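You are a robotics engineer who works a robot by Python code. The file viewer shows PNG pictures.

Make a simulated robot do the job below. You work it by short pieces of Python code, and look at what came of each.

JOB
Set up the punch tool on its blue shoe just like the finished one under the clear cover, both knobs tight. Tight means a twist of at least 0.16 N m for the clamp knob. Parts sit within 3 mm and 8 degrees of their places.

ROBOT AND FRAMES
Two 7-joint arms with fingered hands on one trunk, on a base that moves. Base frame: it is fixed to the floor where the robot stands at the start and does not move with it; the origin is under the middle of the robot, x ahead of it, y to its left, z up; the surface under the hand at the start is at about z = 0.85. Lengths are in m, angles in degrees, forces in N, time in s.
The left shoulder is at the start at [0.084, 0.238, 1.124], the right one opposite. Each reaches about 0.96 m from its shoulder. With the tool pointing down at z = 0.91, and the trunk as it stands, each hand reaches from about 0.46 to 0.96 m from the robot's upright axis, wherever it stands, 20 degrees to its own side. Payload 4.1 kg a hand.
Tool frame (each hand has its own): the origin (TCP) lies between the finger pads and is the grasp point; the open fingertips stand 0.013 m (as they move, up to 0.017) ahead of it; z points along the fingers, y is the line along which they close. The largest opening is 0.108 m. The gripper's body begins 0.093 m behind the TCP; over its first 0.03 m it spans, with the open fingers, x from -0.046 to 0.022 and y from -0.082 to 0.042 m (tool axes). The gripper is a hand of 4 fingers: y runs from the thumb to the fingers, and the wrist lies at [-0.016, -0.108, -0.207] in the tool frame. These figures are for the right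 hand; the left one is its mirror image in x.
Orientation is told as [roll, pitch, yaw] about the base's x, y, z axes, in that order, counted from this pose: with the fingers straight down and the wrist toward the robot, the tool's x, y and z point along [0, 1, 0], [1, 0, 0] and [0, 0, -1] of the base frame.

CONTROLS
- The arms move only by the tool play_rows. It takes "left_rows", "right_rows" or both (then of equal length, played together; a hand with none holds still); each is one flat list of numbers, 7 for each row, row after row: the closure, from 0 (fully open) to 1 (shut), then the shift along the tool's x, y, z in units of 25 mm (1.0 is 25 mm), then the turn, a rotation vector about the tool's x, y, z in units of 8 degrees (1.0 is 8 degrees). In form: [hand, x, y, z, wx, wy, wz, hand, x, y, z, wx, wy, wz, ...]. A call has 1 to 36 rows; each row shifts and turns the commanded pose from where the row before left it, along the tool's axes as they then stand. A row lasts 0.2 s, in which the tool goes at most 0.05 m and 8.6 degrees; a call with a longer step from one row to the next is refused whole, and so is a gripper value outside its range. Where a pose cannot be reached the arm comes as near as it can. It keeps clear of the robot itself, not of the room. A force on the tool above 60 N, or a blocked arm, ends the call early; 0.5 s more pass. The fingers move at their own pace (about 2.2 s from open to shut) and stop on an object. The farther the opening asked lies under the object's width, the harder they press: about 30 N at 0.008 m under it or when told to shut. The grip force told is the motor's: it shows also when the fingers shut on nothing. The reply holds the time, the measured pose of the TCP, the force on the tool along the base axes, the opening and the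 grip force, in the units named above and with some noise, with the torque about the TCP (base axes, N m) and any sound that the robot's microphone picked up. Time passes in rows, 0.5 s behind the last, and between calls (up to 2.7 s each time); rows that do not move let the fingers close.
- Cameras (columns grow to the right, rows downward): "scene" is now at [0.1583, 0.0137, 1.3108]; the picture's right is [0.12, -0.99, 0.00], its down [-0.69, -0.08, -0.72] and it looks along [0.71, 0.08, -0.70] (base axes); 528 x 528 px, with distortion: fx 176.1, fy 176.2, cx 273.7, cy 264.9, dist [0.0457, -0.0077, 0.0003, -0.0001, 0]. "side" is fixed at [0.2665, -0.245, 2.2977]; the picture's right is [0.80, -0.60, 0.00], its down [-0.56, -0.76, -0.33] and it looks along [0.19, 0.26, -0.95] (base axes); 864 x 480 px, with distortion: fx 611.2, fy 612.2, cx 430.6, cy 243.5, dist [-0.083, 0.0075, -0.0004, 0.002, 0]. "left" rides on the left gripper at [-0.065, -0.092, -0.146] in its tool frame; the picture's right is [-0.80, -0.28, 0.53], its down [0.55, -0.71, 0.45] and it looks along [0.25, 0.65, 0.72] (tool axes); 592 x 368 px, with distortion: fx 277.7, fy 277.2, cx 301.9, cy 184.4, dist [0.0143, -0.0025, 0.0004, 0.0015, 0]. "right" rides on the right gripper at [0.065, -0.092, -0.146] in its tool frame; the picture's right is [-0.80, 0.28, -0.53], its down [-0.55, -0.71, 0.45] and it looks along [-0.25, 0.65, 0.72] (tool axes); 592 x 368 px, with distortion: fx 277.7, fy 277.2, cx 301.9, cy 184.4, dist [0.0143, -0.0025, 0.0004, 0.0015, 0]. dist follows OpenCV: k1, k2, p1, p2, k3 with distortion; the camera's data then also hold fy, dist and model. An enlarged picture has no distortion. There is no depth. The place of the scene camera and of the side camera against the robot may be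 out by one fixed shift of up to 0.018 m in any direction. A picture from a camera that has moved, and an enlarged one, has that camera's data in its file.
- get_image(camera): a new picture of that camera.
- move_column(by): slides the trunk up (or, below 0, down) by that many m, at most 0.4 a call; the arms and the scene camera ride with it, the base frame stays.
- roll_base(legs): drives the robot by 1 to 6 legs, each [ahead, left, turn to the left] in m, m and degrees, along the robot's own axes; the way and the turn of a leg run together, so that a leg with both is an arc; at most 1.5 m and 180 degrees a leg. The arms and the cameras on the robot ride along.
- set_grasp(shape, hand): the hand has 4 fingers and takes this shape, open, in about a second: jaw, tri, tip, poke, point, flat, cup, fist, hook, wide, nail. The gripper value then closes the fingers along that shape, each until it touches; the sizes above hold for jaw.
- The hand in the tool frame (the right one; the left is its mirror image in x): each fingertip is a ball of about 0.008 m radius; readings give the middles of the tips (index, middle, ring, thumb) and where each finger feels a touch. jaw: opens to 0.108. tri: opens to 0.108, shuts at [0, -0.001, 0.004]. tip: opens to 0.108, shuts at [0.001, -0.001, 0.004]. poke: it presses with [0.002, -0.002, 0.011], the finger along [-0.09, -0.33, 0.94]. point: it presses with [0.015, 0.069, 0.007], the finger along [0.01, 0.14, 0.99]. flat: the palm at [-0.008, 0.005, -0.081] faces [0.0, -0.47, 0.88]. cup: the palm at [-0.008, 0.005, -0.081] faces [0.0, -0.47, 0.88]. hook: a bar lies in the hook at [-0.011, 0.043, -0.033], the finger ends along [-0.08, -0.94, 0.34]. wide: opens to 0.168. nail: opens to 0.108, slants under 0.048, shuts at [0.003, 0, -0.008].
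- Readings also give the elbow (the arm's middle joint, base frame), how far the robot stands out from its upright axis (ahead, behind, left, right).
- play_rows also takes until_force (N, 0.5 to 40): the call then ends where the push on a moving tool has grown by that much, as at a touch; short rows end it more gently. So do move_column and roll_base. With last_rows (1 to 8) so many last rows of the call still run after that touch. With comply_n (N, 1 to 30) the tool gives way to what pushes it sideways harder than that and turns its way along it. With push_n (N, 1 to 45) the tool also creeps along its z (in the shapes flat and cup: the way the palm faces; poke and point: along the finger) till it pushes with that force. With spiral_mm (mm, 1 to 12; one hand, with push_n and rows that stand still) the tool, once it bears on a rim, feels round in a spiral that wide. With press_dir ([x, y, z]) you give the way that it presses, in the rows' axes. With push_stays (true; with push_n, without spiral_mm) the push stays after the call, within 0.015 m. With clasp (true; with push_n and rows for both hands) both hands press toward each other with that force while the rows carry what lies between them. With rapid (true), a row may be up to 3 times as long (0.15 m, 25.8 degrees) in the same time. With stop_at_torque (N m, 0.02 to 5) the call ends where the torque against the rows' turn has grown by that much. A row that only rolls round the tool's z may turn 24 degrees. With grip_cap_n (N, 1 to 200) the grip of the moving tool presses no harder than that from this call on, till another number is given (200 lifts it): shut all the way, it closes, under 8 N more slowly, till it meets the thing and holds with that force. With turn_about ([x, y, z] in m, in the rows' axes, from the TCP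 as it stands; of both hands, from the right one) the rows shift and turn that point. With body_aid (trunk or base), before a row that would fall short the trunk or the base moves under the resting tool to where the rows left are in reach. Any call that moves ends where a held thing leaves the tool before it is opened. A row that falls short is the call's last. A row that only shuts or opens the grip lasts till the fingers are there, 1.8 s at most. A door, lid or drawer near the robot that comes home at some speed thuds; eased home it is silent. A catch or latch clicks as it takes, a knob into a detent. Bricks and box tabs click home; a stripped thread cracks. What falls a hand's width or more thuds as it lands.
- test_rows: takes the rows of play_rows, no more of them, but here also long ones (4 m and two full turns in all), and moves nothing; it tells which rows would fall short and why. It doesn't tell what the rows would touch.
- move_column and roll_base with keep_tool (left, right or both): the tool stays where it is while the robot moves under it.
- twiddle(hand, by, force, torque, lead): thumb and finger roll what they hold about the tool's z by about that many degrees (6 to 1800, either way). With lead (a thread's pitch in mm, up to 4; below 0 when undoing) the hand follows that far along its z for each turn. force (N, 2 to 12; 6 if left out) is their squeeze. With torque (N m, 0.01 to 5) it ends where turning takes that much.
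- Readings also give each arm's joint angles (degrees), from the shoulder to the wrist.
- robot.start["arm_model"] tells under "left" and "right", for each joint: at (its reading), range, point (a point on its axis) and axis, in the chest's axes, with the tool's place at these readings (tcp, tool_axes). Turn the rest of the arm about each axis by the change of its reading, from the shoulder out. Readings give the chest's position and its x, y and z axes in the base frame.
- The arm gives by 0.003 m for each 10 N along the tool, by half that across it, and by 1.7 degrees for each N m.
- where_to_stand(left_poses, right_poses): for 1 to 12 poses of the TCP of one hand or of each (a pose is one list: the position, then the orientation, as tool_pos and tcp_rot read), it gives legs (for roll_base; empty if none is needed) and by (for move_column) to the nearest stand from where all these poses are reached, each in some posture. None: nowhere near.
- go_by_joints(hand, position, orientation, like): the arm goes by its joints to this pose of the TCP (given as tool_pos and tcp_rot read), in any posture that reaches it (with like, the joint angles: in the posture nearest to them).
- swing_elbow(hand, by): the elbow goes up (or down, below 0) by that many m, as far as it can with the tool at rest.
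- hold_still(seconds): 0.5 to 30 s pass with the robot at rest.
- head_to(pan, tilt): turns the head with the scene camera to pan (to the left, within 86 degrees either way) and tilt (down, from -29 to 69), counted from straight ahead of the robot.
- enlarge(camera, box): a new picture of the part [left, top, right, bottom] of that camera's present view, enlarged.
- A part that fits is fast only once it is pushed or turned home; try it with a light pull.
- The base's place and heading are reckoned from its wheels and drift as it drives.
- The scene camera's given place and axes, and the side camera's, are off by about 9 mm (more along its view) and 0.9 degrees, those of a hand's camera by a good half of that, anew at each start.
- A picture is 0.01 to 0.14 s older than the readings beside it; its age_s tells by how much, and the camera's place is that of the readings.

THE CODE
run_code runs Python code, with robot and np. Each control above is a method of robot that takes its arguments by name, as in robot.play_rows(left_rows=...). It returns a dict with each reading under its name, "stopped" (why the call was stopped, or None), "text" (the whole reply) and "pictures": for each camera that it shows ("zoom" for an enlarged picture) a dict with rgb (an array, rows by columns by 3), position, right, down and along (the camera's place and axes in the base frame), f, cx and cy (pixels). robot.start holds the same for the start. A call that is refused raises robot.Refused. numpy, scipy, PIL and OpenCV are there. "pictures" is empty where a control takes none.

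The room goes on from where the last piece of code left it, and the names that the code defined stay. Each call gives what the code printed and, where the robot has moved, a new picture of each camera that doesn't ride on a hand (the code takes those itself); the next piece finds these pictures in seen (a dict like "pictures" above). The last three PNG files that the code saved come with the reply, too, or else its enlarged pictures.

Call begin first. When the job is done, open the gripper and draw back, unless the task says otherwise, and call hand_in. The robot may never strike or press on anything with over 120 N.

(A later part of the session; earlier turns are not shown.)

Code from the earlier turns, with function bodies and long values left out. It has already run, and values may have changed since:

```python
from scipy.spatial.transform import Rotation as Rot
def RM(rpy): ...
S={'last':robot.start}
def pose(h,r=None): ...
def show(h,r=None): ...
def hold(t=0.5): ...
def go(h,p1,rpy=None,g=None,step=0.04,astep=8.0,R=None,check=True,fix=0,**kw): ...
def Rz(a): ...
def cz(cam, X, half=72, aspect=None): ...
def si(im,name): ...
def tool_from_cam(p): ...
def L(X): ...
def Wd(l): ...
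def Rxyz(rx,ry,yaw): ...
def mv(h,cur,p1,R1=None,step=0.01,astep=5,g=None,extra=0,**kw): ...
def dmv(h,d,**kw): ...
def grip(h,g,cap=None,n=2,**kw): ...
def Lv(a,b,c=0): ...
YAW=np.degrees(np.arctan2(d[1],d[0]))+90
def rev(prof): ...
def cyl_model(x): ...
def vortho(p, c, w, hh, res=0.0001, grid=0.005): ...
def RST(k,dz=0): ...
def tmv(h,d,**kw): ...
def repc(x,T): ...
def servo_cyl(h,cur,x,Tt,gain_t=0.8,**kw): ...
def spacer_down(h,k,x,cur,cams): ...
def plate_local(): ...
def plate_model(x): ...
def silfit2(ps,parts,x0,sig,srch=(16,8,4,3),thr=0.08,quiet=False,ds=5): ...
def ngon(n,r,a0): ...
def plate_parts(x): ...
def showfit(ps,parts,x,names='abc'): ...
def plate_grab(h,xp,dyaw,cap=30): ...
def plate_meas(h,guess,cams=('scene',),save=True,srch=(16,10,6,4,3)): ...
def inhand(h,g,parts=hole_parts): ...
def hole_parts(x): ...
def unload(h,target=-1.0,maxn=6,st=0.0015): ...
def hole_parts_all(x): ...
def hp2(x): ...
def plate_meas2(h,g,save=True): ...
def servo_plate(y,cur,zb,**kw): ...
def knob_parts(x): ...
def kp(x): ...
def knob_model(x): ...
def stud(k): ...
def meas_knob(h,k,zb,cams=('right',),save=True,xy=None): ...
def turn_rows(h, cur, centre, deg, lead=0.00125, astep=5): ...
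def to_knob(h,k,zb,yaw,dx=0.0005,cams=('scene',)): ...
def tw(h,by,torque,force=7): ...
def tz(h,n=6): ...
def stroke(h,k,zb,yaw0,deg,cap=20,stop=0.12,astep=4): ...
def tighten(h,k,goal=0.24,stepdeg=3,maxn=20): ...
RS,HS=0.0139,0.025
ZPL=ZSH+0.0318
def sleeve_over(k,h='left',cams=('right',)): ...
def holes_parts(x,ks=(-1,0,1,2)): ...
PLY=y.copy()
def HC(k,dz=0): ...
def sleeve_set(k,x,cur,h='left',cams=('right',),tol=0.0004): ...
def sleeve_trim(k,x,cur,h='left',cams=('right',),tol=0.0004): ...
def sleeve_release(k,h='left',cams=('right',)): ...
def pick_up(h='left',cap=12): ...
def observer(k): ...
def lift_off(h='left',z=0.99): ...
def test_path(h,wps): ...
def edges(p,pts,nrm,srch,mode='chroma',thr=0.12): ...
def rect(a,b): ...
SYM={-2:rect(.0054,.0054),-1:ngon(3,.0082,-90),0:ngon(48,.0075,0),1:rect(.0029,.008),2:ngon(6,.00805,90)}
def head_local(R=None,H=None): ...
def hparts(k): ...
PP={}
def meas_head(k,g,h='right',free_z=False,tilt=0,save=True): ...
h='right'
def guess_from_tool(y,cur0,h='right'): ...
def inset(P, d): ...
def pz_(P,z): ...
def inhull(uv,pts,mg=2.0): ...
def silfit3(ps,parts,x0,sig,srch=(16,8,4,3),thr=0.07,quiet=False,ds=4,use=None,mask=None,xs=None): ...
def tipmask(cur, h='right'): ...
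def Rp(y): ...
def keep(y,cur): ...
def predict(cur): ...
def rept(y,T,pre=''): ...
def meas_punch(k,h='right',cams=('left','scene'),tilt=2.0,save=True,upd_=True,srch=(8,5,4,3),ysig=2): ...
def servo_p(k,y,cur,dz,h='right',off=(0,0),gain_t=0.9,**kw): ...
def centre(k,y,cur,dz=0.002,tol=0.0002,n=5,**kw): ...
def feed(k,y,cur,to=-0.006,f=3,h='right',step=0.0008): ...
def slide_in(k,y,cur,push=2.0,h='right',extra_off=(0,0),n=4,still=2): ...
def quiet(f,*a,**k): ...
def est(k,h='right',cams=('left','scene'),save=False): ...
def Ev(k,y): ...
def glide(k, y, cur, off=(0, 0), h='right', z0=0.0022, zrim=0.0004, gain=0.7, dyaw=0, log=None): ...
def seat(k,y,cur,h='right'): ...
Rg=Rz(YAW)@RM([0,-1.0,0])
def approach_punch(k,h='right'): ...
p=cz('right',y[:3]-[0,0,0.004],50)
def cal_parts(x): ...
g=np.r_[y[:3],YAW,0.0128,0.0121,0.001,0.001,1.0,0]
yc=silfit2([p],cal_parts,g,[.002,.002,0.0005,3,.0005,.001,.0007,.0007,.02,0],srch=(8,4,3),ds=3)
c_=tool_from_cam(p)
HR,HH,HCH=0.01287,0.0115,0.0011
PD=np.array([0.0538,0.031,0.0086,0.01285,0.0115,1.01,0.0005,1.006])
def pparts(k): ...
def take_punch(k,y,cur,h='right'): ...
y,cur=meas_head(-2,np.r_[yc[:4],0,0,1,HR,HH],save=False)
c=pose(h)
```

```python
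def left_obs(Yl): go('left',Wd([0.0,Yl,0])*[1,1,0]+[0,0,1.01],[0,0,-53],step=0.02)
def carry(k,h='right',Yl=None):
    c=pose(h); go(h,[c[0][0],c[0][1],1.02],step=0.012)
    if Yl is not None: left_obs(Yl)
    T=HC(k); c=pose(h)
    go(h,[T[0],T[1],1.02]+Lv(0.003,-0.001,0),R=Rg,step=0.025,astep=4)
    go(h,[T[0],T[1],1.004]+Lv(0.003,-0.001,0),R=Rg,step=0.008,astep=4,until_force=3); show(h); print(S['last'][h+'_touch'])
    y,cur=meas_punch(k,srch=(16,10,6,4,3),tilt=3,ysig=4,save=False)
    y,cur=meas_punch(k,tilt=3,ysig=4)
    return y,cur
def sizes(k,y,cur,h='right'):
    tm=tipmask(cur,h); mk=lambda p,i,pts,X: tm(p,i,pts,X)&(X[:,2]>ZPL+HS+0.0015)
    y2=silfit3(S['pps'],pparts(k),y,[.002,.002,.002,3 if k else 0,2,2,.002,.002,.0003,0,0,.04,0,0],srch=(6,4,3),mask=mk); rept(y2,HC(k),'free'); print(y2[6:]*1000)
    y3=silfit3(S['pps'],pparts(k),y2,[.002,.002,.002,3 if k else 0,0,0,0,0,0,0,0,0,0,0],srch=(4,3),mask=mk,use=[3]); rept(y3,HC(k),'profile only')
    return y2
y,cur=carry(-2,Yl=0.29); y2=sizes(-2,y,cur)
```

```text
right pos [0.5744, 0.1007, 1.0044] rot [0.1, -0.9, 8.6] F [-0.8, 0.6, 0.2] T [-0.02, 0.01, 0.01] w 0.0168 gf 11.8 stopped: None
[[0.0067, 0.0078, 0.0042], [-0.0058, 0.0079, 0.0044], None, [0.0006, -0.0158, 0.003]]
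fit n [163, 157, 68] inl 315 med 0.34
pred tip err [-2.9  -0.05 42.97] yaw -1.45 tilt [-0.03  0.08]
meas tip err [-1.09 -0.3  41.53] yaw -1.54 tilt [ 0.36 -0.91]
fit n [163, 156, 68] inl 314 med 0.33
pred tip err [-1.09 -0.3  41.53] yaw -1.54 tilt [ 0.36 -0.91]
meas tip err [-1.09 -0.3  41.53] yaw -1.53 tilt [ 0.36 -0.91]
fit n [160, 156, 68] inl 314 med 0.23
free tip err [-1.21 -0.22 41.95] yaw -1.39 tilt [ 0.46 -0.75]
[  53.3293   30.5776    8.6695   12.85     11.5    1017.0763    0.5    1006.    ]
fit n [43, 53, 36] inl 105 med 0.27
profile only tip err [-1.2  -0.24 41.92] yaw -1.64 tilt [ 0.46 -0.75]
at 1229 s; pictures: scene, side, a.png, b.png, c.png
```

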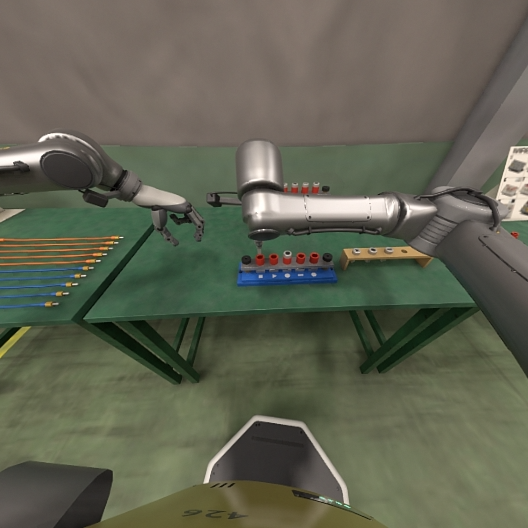

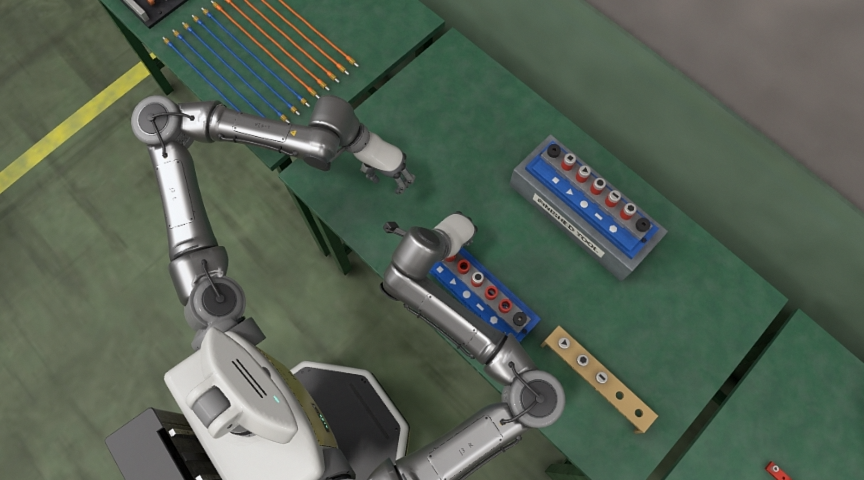

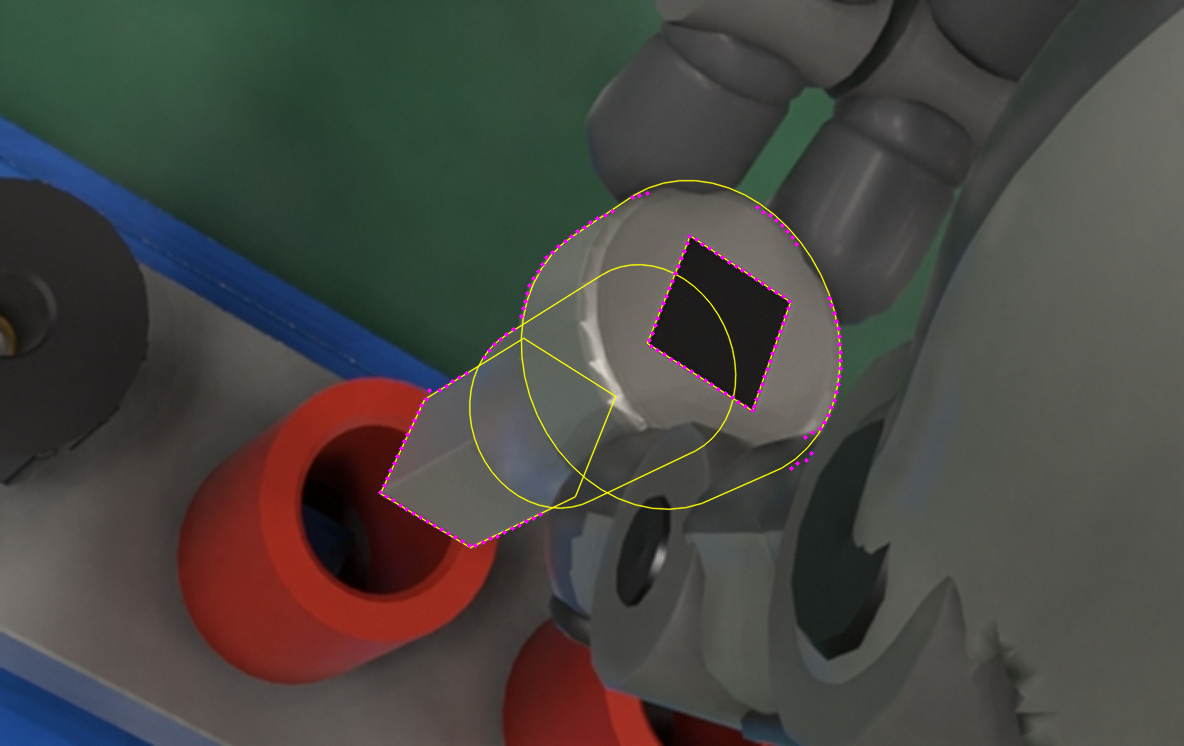

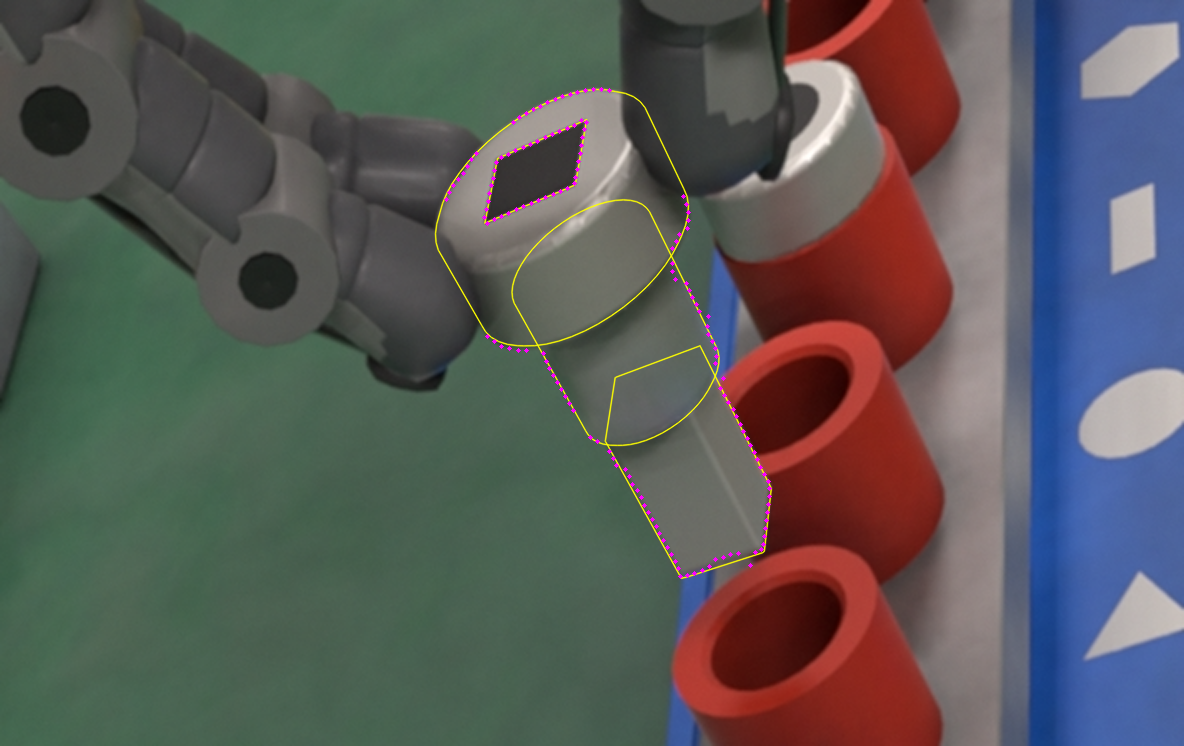

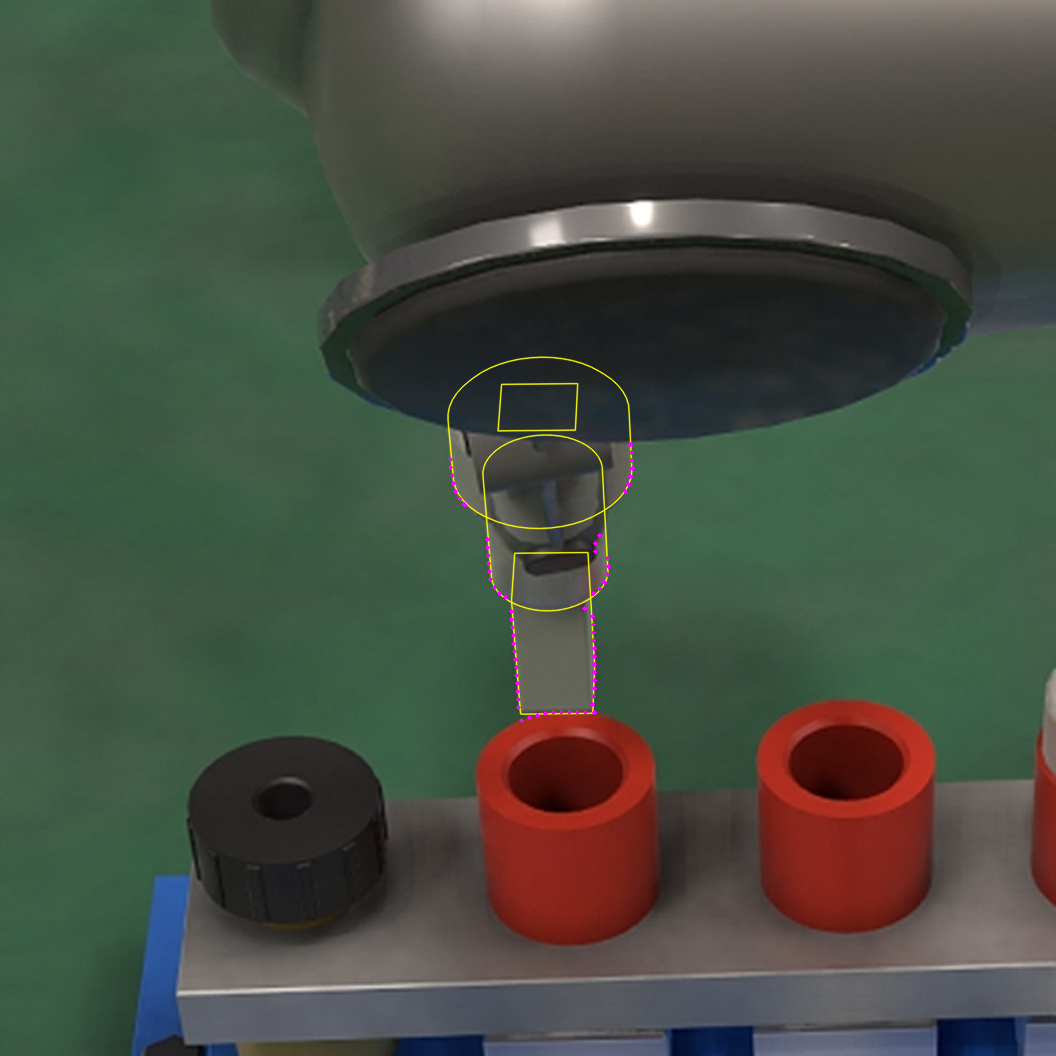

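```python
PD=np.array([0.0535,0.0307,0.00865,0.01285,0.012,1.015,0.0005,1.006])
def align_above(k,y,cur,n=2):
    IH=[]
    for i in range(n):
        servo_p(k,y,cur,0.031 if i==0 else 0.028,step=0.004,extra=1,until_force=3)
        y,cur=meas_punch(k,save=(i==n-1)); IH.append(S['inhand'])
    t=np.mean([a for a,b in IH],0); Rr=Rot.from_matrix([b for a,b in IH]).mean().as_matrix(); S['inhand']=(t,Rr)
    print('in-hand spread',(np.ptp([a for a,b in IH],axis=0)*1000).round(2))
    return y,cur
def into_sleeve(k,y,cur,cams=('left',)):
    for dz in (0.018,0.008,0.0035):
        r=servo_p(k,y,cur,dz,gain_t=0.5 if dz>0.01 else 0,step=0.002,extra=1,until_force=2.5)
        y,cur=est(k,cams=cams); print(Ev(k,y).round(2),'yaw',round(y[3]-PLY[3],2),y[4:6].round(2))
        if r['stopped']: raise RuntimeError('stopped in sleeve')
    return y,cur
y,cur=meas_punch(-2,save=False)
y,cur=align_above(-2,y,cur)
y,cur=into_sleeve(-2,y,cur)
```

```text
fit n [162, 158, 69] inl 327 med 0.22
pred tip err [-1.09 -0.3  41.53] yaw -1.53 tilt [ 0.36 -0.91]
meas tip err [-1.16 -0.25 41.8 ] yaw -1.47 tilt [ 0.42 -0.81]
fit n [172, 150, 73] inl 302 med 0.46
pred tip err [ 1.2   0.63 31.28] yaw -0.29 tilt [-0.46 -0.32]
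meas tip err [ 1.19  0.7  31.76] yaw 0.13 tilt [-0.54 -0.72]
fit n [171, 150, 77] inl 312 med 0.33
pred tip err [-0.49 -0.57 28.15] yaw 0.08 tilt [-0.25 -0.02]
meas tip err [-0.97 -0.54 28.22] yaw -0.23 tilt [-0.3   0.58]
in-hand spread [0.04 0.47 0.07]
[ 0.41  0.08 17.14] yaw -0.18 [-0.27  0.29]
[-0.58 -0.09  8.9 ] yaw -0.02 [0.34 0.33]
[-0.03  0.7   3.7 ] yaw 0.01 [0.33 0.35]
at 1237 s; pictures: scene, side, a.png, b.png, c.png
```

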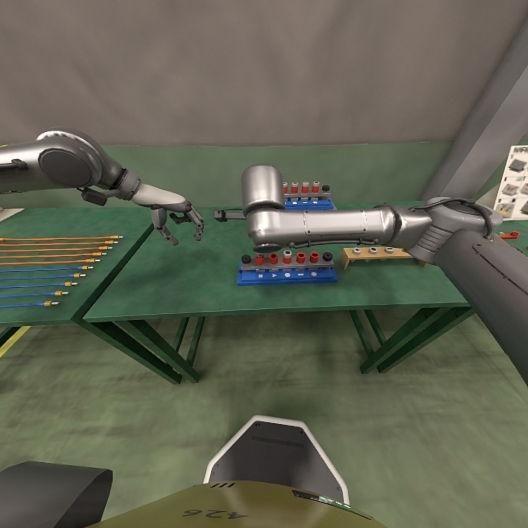

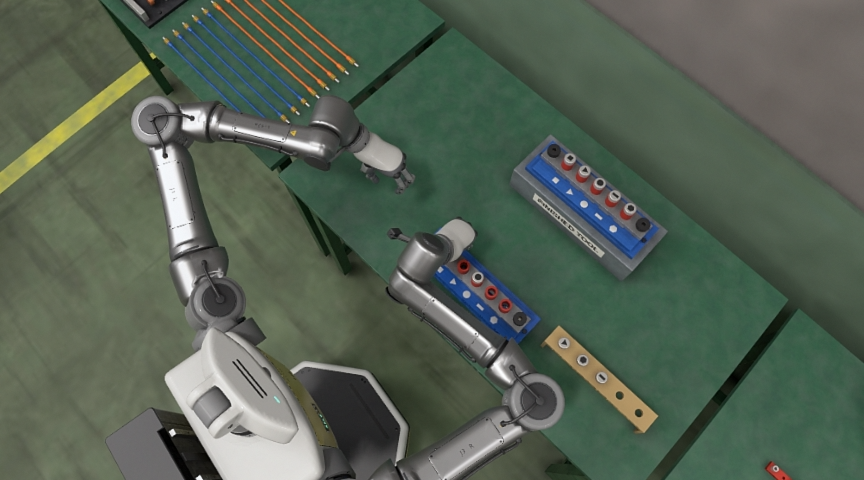

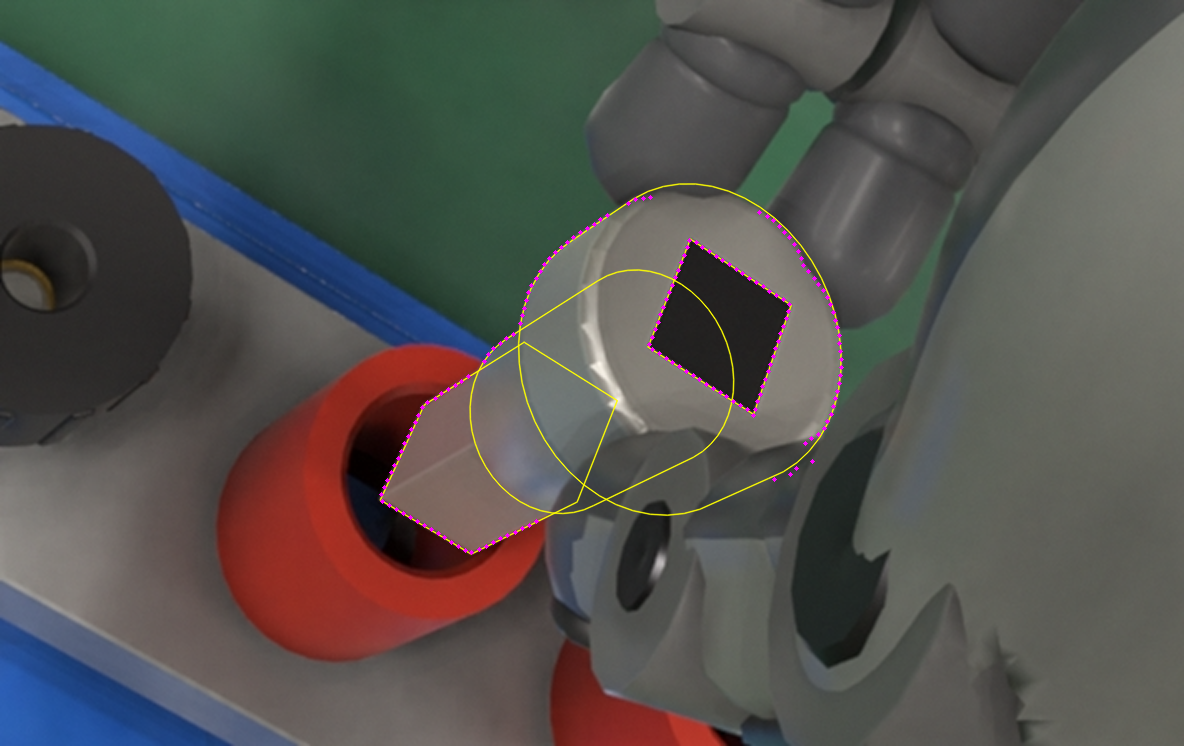

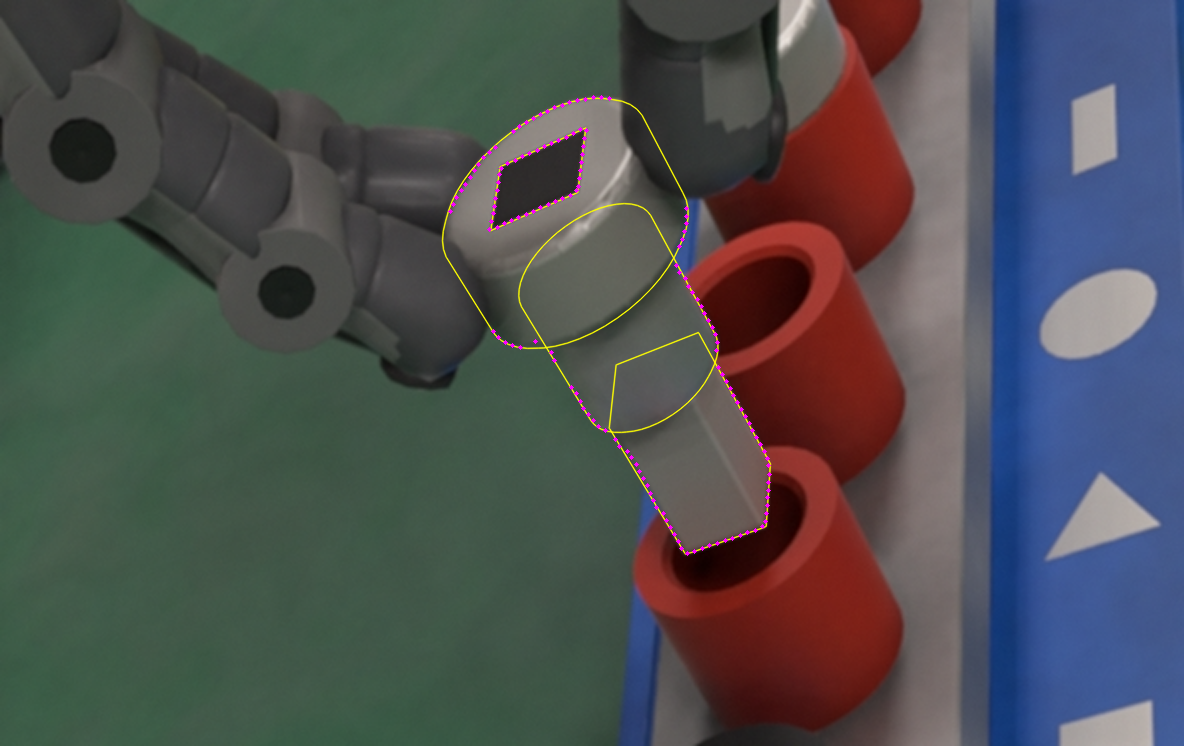

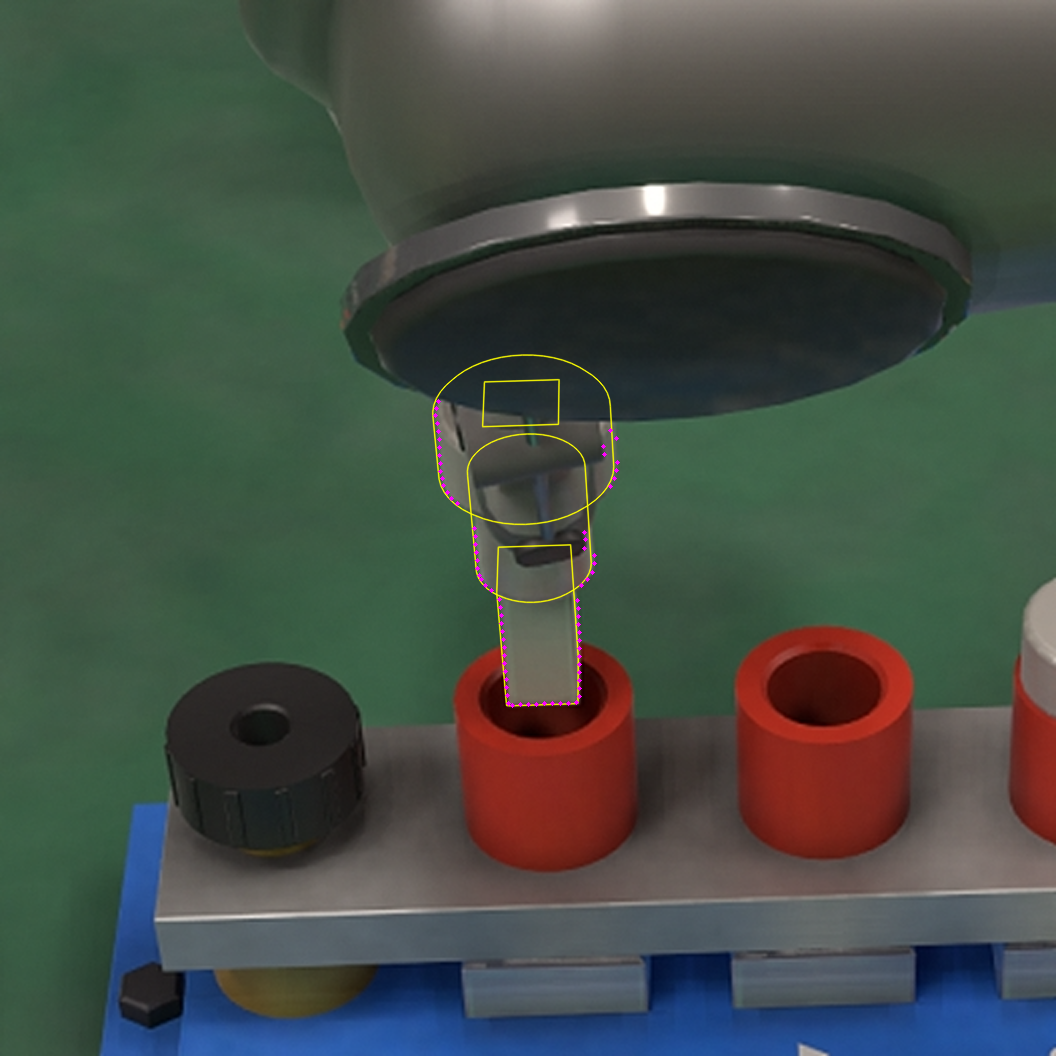

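```python
CAMS=('left',)
def est(k,h='right',cams=None,save=False):
    y,cur=quiet(meas_punch,k,h=h,cams=CAMS if cams is None else cams,tilt=0,upd_=False,save=save,srch=(6,4,3)); g=predict(cur)
    y=y.copy(); y[:3]=0.65*y[:3]+0.35*g[:3]; return y,cur
LOG=[]
for off in [(0,0),(0.35,0.1),(-0.35,0.1),(0,-0.4)]:
    ok,y,cur=glide(-2,y,cur,off,log=LOG)
    if ok: break
show(h); y,cur=est(-2,save=True); print(ok,Ev(-2,y),S['pnp_right'],S['pnp_left'])
```

```text
IN [[-0.03, 0.7, 3.7], [0.46, 0.46, 3.03], [-0.18, -0.76, 2.44], [-0.79, 0.16, 1.2], [0.74, -0.2, 0.53], [-0.01, -0.29, 0.17], [0.25, 0.56, -0.15], [-0.7, 0.24, -2.17]]
right pos [0.5768, 0.1, 0.9598] rot [0.2, 0.4, 10.8] F [0.1, 0.5, -0.2] T [0.02, 0.01, 0.0] w 0.0173 gf 12.7 stopped: None
True [-0.6972  0.2387 -2.1757] ['s_sq', 's_tr', 'r_sq'] ['s_sq', 's_tr', 's_ci', 's_sl', 's_hx', 'r_tr', 'r_ci', 'r_sl', 'r_hx']
at 1244 s; pictures: scene, side, a.png, b.png
```

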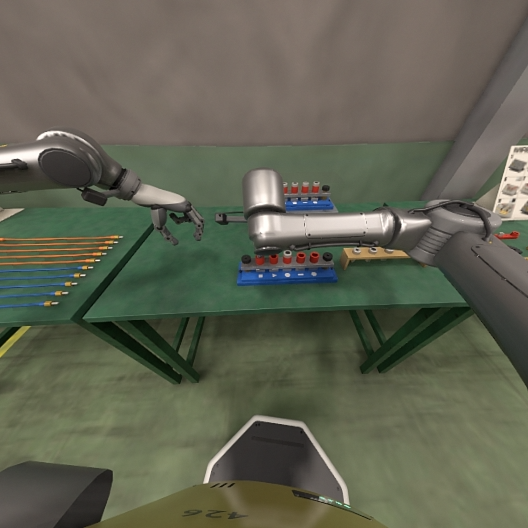

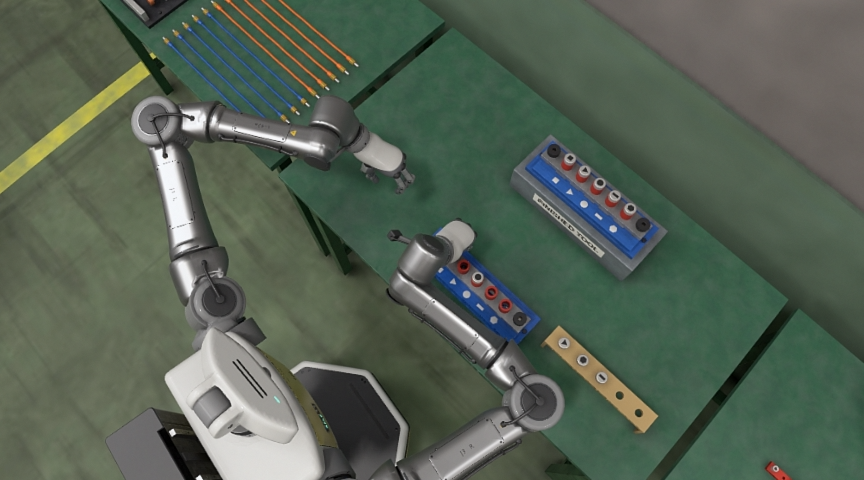

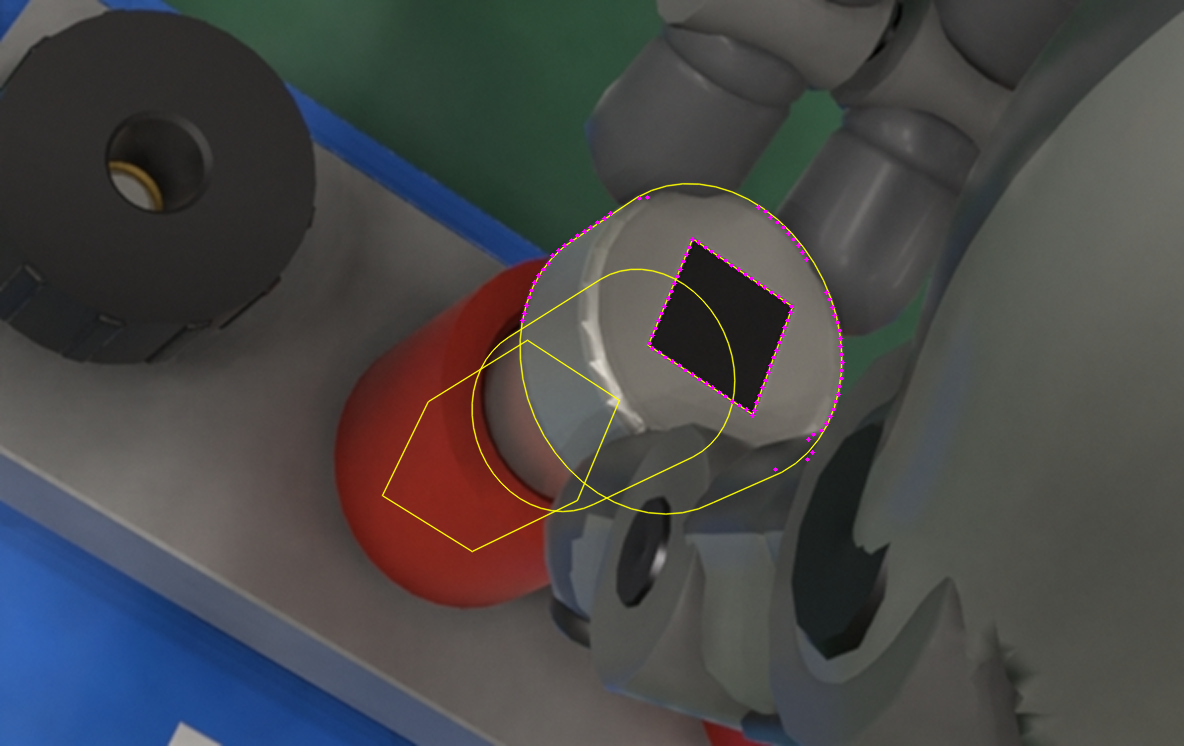

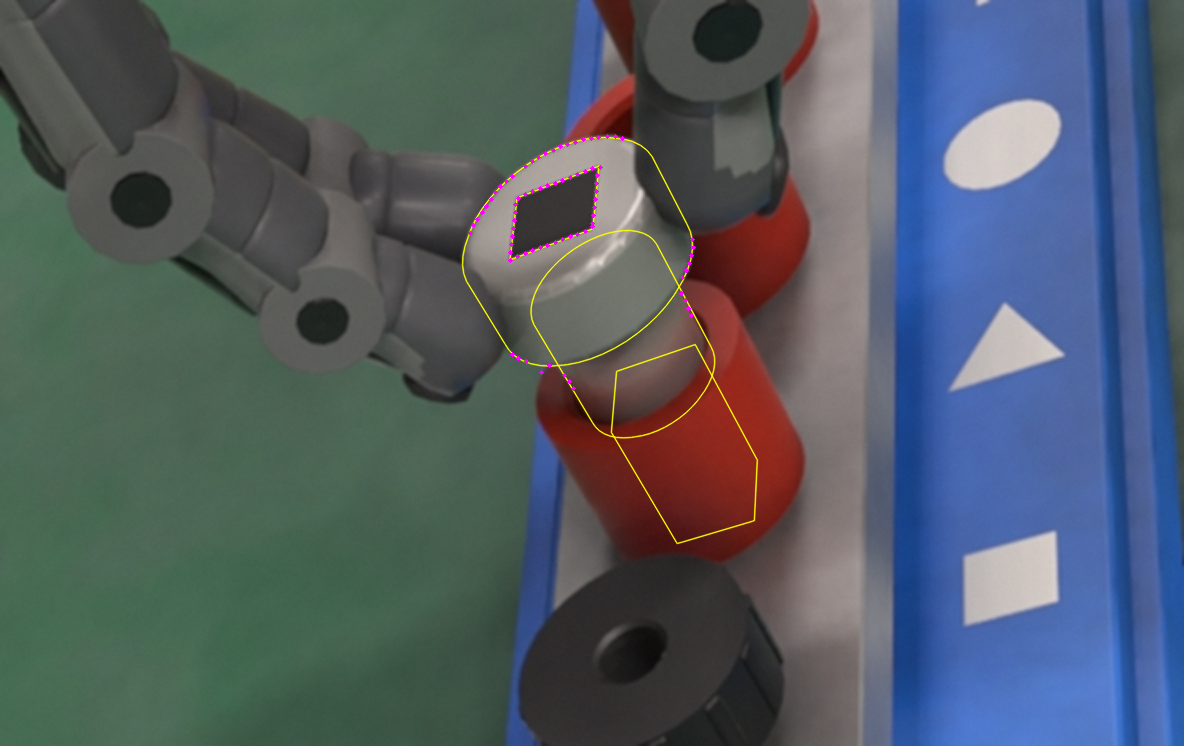

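```python
y,cur=seat(-2,y,cur); print('yaw',y[3]-PLY[3])
```

```text
right pos [0.5774, 0.1, 0.9554] rot [0.2, 0.3, 10.7] F [0.6, -0.7, -1.2] T [-0.04, -0.04, 0.01] w 0.0173 gf 11.8 stopped: None
[-0.37 -0.26 -7.59] head top over shoe 77.74
right pos [0.5766, 0.1008, 0.949] rot [0.2, 0.3, 10.7] F [0.1, -0.7, -0.6] T [-0.02, -0.01, -0.03] w 0.0173 gf 11.7 stopped: None
[  0.62   0.33 -13.84] head top over shoe 71.49
right pos [0.5769, 0.0998, 0.9464] rot [0.2, 0.3, 10.7] F [-0.7, 0.5, 1.1] T [-0.01, -0.04, 0.01] w 0.0173 gf 12.5 stopped: stopped in row 4 (right hand): the force on the tool changed by as much as was asked; the commanded pose now lies on the row's line, as far along as the tool got
[ -0.23   0.3  -16.35] head top over shoe 68.97
yaw 0.3066182191226776
at 1249 s; pictures: scene, side, a.png, b.png
```

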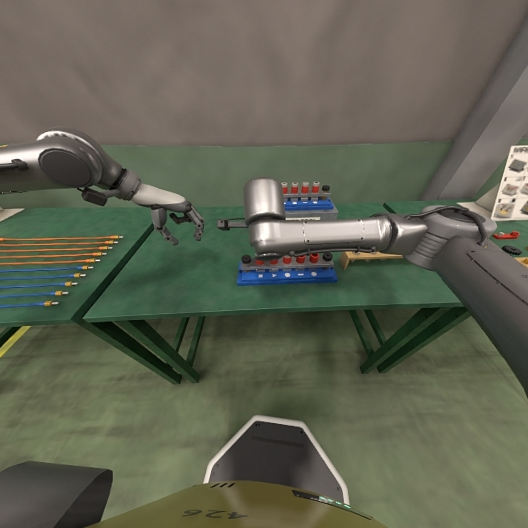

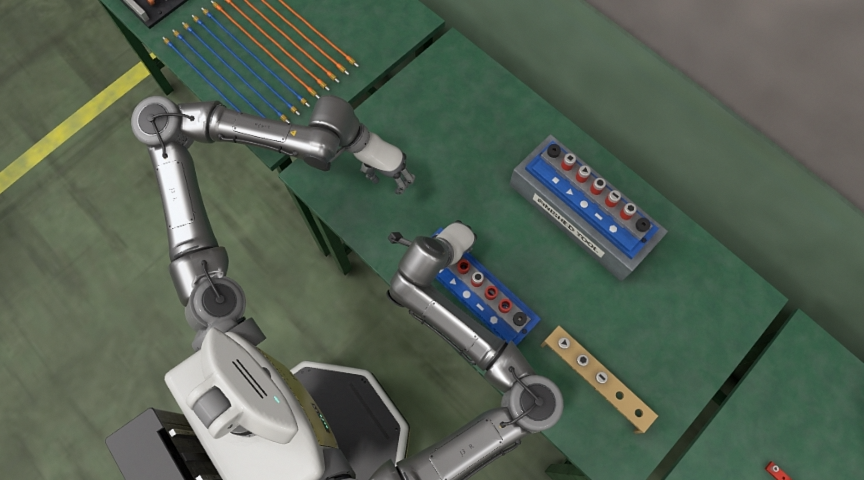

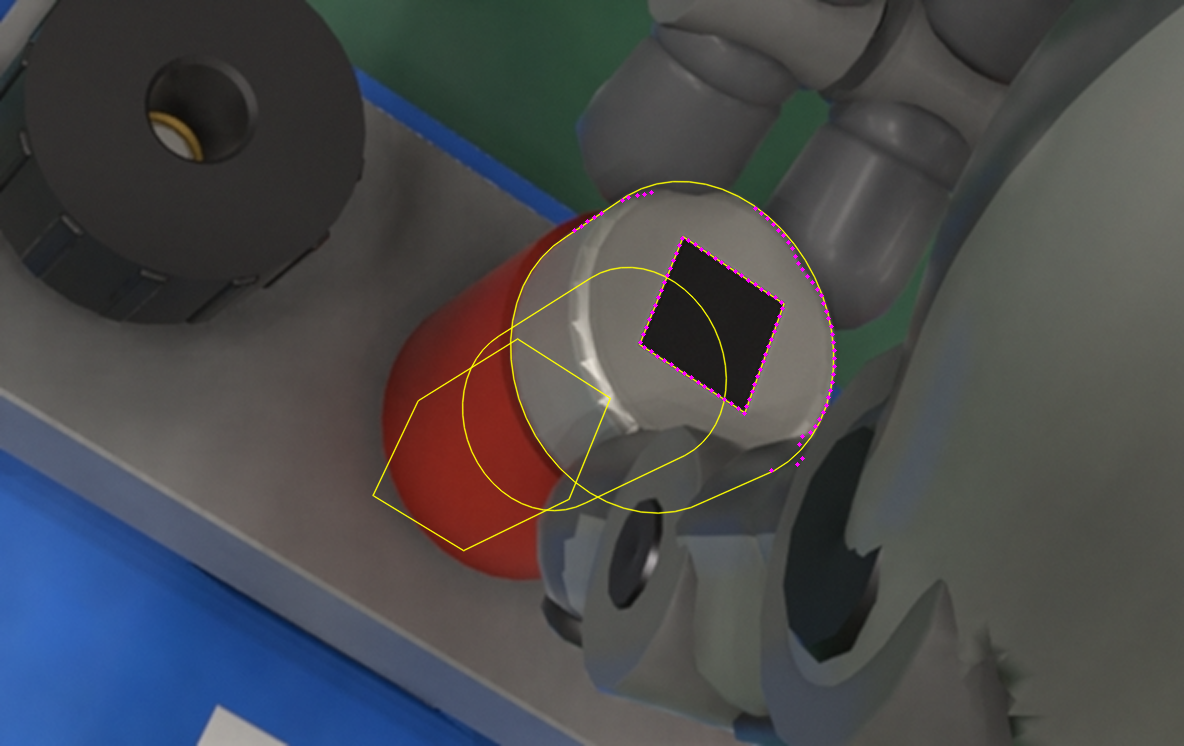

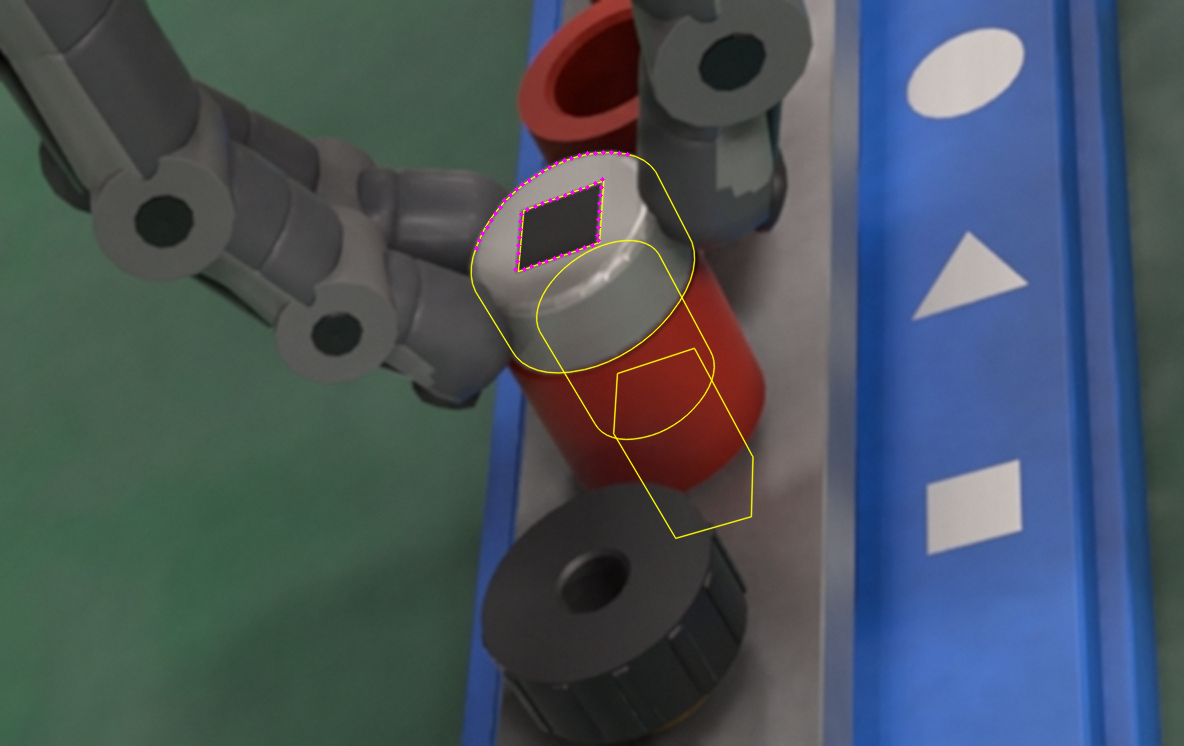

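```python
grip(h,0.66,n=3); show(h)
lift_off('right',z=1.0)
def take_punch(k,y,cur,h='right'):
    grip(h,1.0,cap=12)
    for i in range(4):
        if S['last'][h+'_gripper_force']>8: break
        if i==1: dmv(h,[0,0,0.0005],extra=2)
        else: grip(h,1.0,n=4)
    show(h); print(S['last'][h+'_touch'])
    dmv(h,[0,0,0.008],step=0.002); hold(2); print(S['last'][h+'_mean force'],S['last'][h+'_touch'],S['last'][h+'_gripper_width'],S['last'][h+'_gripper_force'])
    y1,cur1=meas_head(k,guess_from_tool(y,cur),free_z=True,tilt=2)
    t=cur1[1].T@(y1[:3]-cur1[0])
    if t[2]>0.0032 or S['last'][h+'_gripper_width']<0.012: raise RuntimeError('shallow hold')
    r=dmv(h,[0,0,0.05],step=0.003,until_force=4); print(r['stopped']); hold(1); show(h); print(S['last'][h+'_mean force'],S['last'][h+'_touch'])
    if r['stopped']: raise RuntimeError('bound in the rack')
    g=np.r_[y1[:3]-[0,0,PD[0]],y1[3],0,0,PD]; keep(g,cur1)
    c=pose(h); si(vortho(cz('scene',c[0]+[0,0,-0.03],26),c[0]+[0,0,-0.035],0.07,0.08),'b.png')
    return y1,cur1
y,cur=approach_punch(1)
y1,cur1=take_punch(1,y,cur)
```

```text
right pos [0.577, 0.0998, 0.9461] rot [0.2, 0.3, 10.7] F [0.0, -0.5, 0.0] T [-0.03, -0.01, 0.0] w 0.0376 gf 0.2 stopped: None
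fit n [201] inl 185 med 0.31
top in tool [ 0.93  1.34 24.23] yaw 0.01 tilt [0. 0.]
fit n [198] inl 186 med 0.35
top in tool [-0.97 -3.05 15.71] yaw -0.1 tilt [0. 0.]
None
fit n [201] inl 197 med 0.34
top in tool [ 0.37 -2.42  5.64] yaw -0.03 tilt [0. 0.]
True
right pos [0.6712, -0.3273, 0.9234] rot [0.0, -1.4, 8.6] F [0.4, 0.3, 0.2] T [-0.01, -0.01, 0.0] w 0.0326 gf 0.1 stopped: stopped in row 7 (right hand): the force on the tool changed by as much as was asked; the commanded pose now lies on the row's line, as far along as the tool got
Traceback (most recent call last):
  File "code138", line 19, in <module>
    y,cur=approach_punch(1)
          ~~~~~~~~~~~~~~^^^
  File "code131", line 16, in approach_punch
    r=mv(h,cur,y[:3]+[0,0,-0.003]+o,Rg,step=0.0008,until_force=3); print(bool(r['stopped'])); show(h); print(S['last'][h+'_touch'])
                                                                                                             ~~~~~~~~~^^^^^^^^^^^^
KeyError: 'right_touch'
at 1264 s; pictures: scene, side, 2317_zoom.png, 2320_zoom.png, 2324_zoom.png
```

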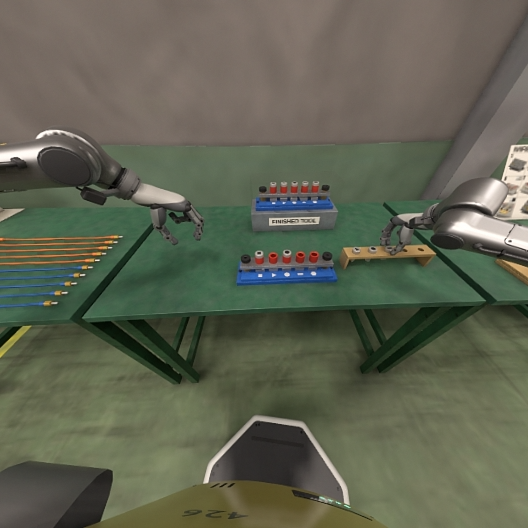

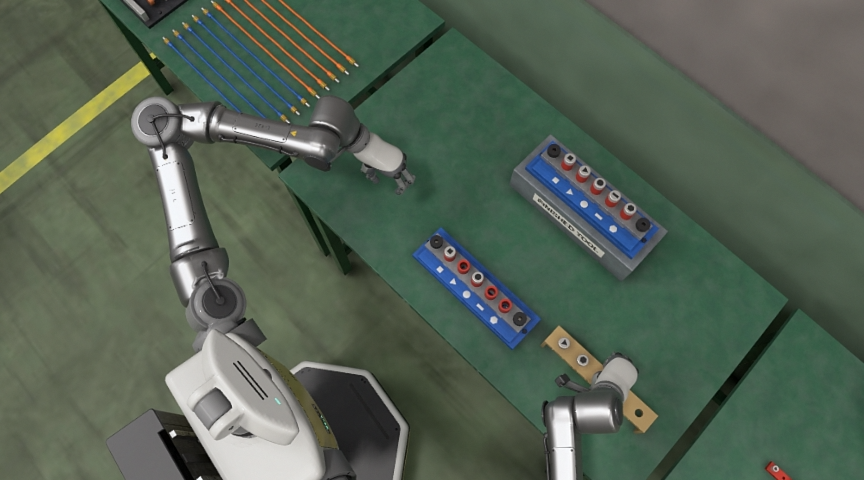

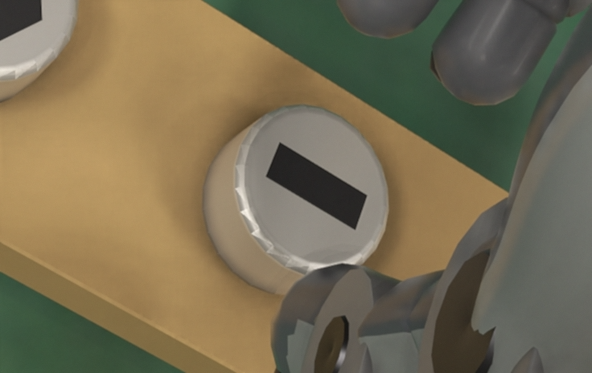

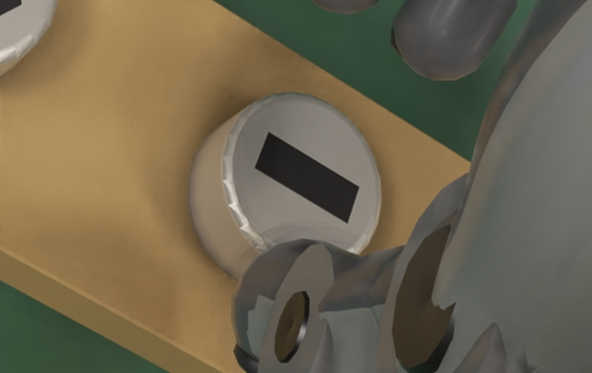

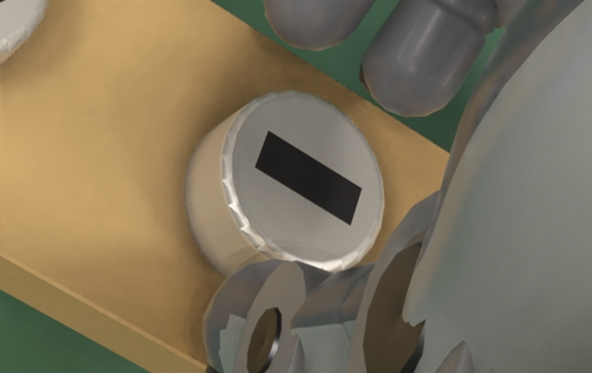

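```python
def settle_on_rack(k,h='right'):
    y,cur=meas_head(k,PP[k],save=False)
    for i in range(3):
        t=cur[1].T@(y[:3]-cur[0])
        if t[2]<0.0019 or S['last'][h+'_contact_force'][2]>2.5: break
        mv(h,cur,y[:3]+Lv(0.002,0,0)+[0,0,0.0009],Rg,step=0.0007,extra=1); show(h); print(S['last'].get(h+'_touch'))
        y,cur=meas_head(k,y,save=False)
    return y,cur
def approach_punch(k,h='right'):
    X=PP[k][:3]
    go(h,[X[0],X[1],1.0],R=Rg,g=0.69,step=0.035)
    go(h,X+[0,0,0.026],R=Rg,step=0.012,until_force=6)
    y,cur=meas_head(k,PP[k],save=False)
    if np.linalg.norm(y[:2]-X[:2])>0.006: raise RuntimeError('poor fit')
    o=Lv(0.0015,0,0)
    mv(h,cur,y[:3]+[0,0,0.014]+o,Rg,step=0.004,until_force=4)
    y,cur=meas_head(k,y,save=False)
    r=mv(h,cur,y[:3]+[0,0,0.006]+o,Rg,step=0.003,until_force=4); print(r['stopped'])
    grip(h,0.72,n=2)
    y,cur=meas_head(k,y,save=False)
    r=mv(h,cur,y[:3]+[0,0,-0.003]+o,Rg,step=0.0008,until_force=3); print(bool(r['stopped'])); show(h); print(S['last'].get(h+'_touch'))
    return settle_on_rack(k)
y,cur=settle_on_rack(1)
y1,cur1=take_punch(1,y,cur)
```

```text
fit n [200] inl 180 med 0.34
top in tool [-0.51 -2.83  2.87] yaw 0.01 tilt [0. 0.]
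right pos [0.671, -0.3271, 0.9219] rot [0.3, -0.9, 8.5] F [-1.3, 0.8, 2.2] T [0.01, 0.08, 0.01] w 0.0329 gf 0.0 stopped: None
[None, None, None, [-0.0067, -0.0259, 0.0121]]
fit n [207] inl 196 med 0.33
top in tool [-0.12 -1.44  1.79] yaw -0.05 tilt [0. 0.]
right pos [0.6697, -0.3274, 0.9243] rot [0.1, -0.5, 8.6] F [-4.1, -1.5, 5.9] T [-0.01, 0.18, 0.01] w 0.0142 gf 9.4 stopped: None
[[0.006, 0.0113, 0.0036], [-0.0054, 0.0108, 0.004], None, [-0.0004, -0.0223, 0.0124]]
[-2.31, -1.28, -1.73] [[0.0069, 0.0109, 0.0048], [-0.0067, 0.011, 0.0037], None, [0.0002, -0.0126, 0.004]] 0.0127 11.6
fit n [152] inl 132 med 0.34
top in tool [ 1.33 -0.91  1.39] yaw -1.1 tilt [-1.56  2.02]
None
right pos [0.6705, -0.3282, 0.9791] rot [0.3, -0.8, 8.6] F [0.2, -0.6, -0.6] T [-0.03, -0.02, -0.02] w 0.0126 gf 12.1 stopped: None
[0.15, 0.13, -0.9] [[0.0069, 0.0102, 0.0047], [-0.0074, 0.0113, 0.0047], None, [0.0005, -0.0114, 0.0049]]
at 1276 s; pictures: scene, side, a.png, b.png
```

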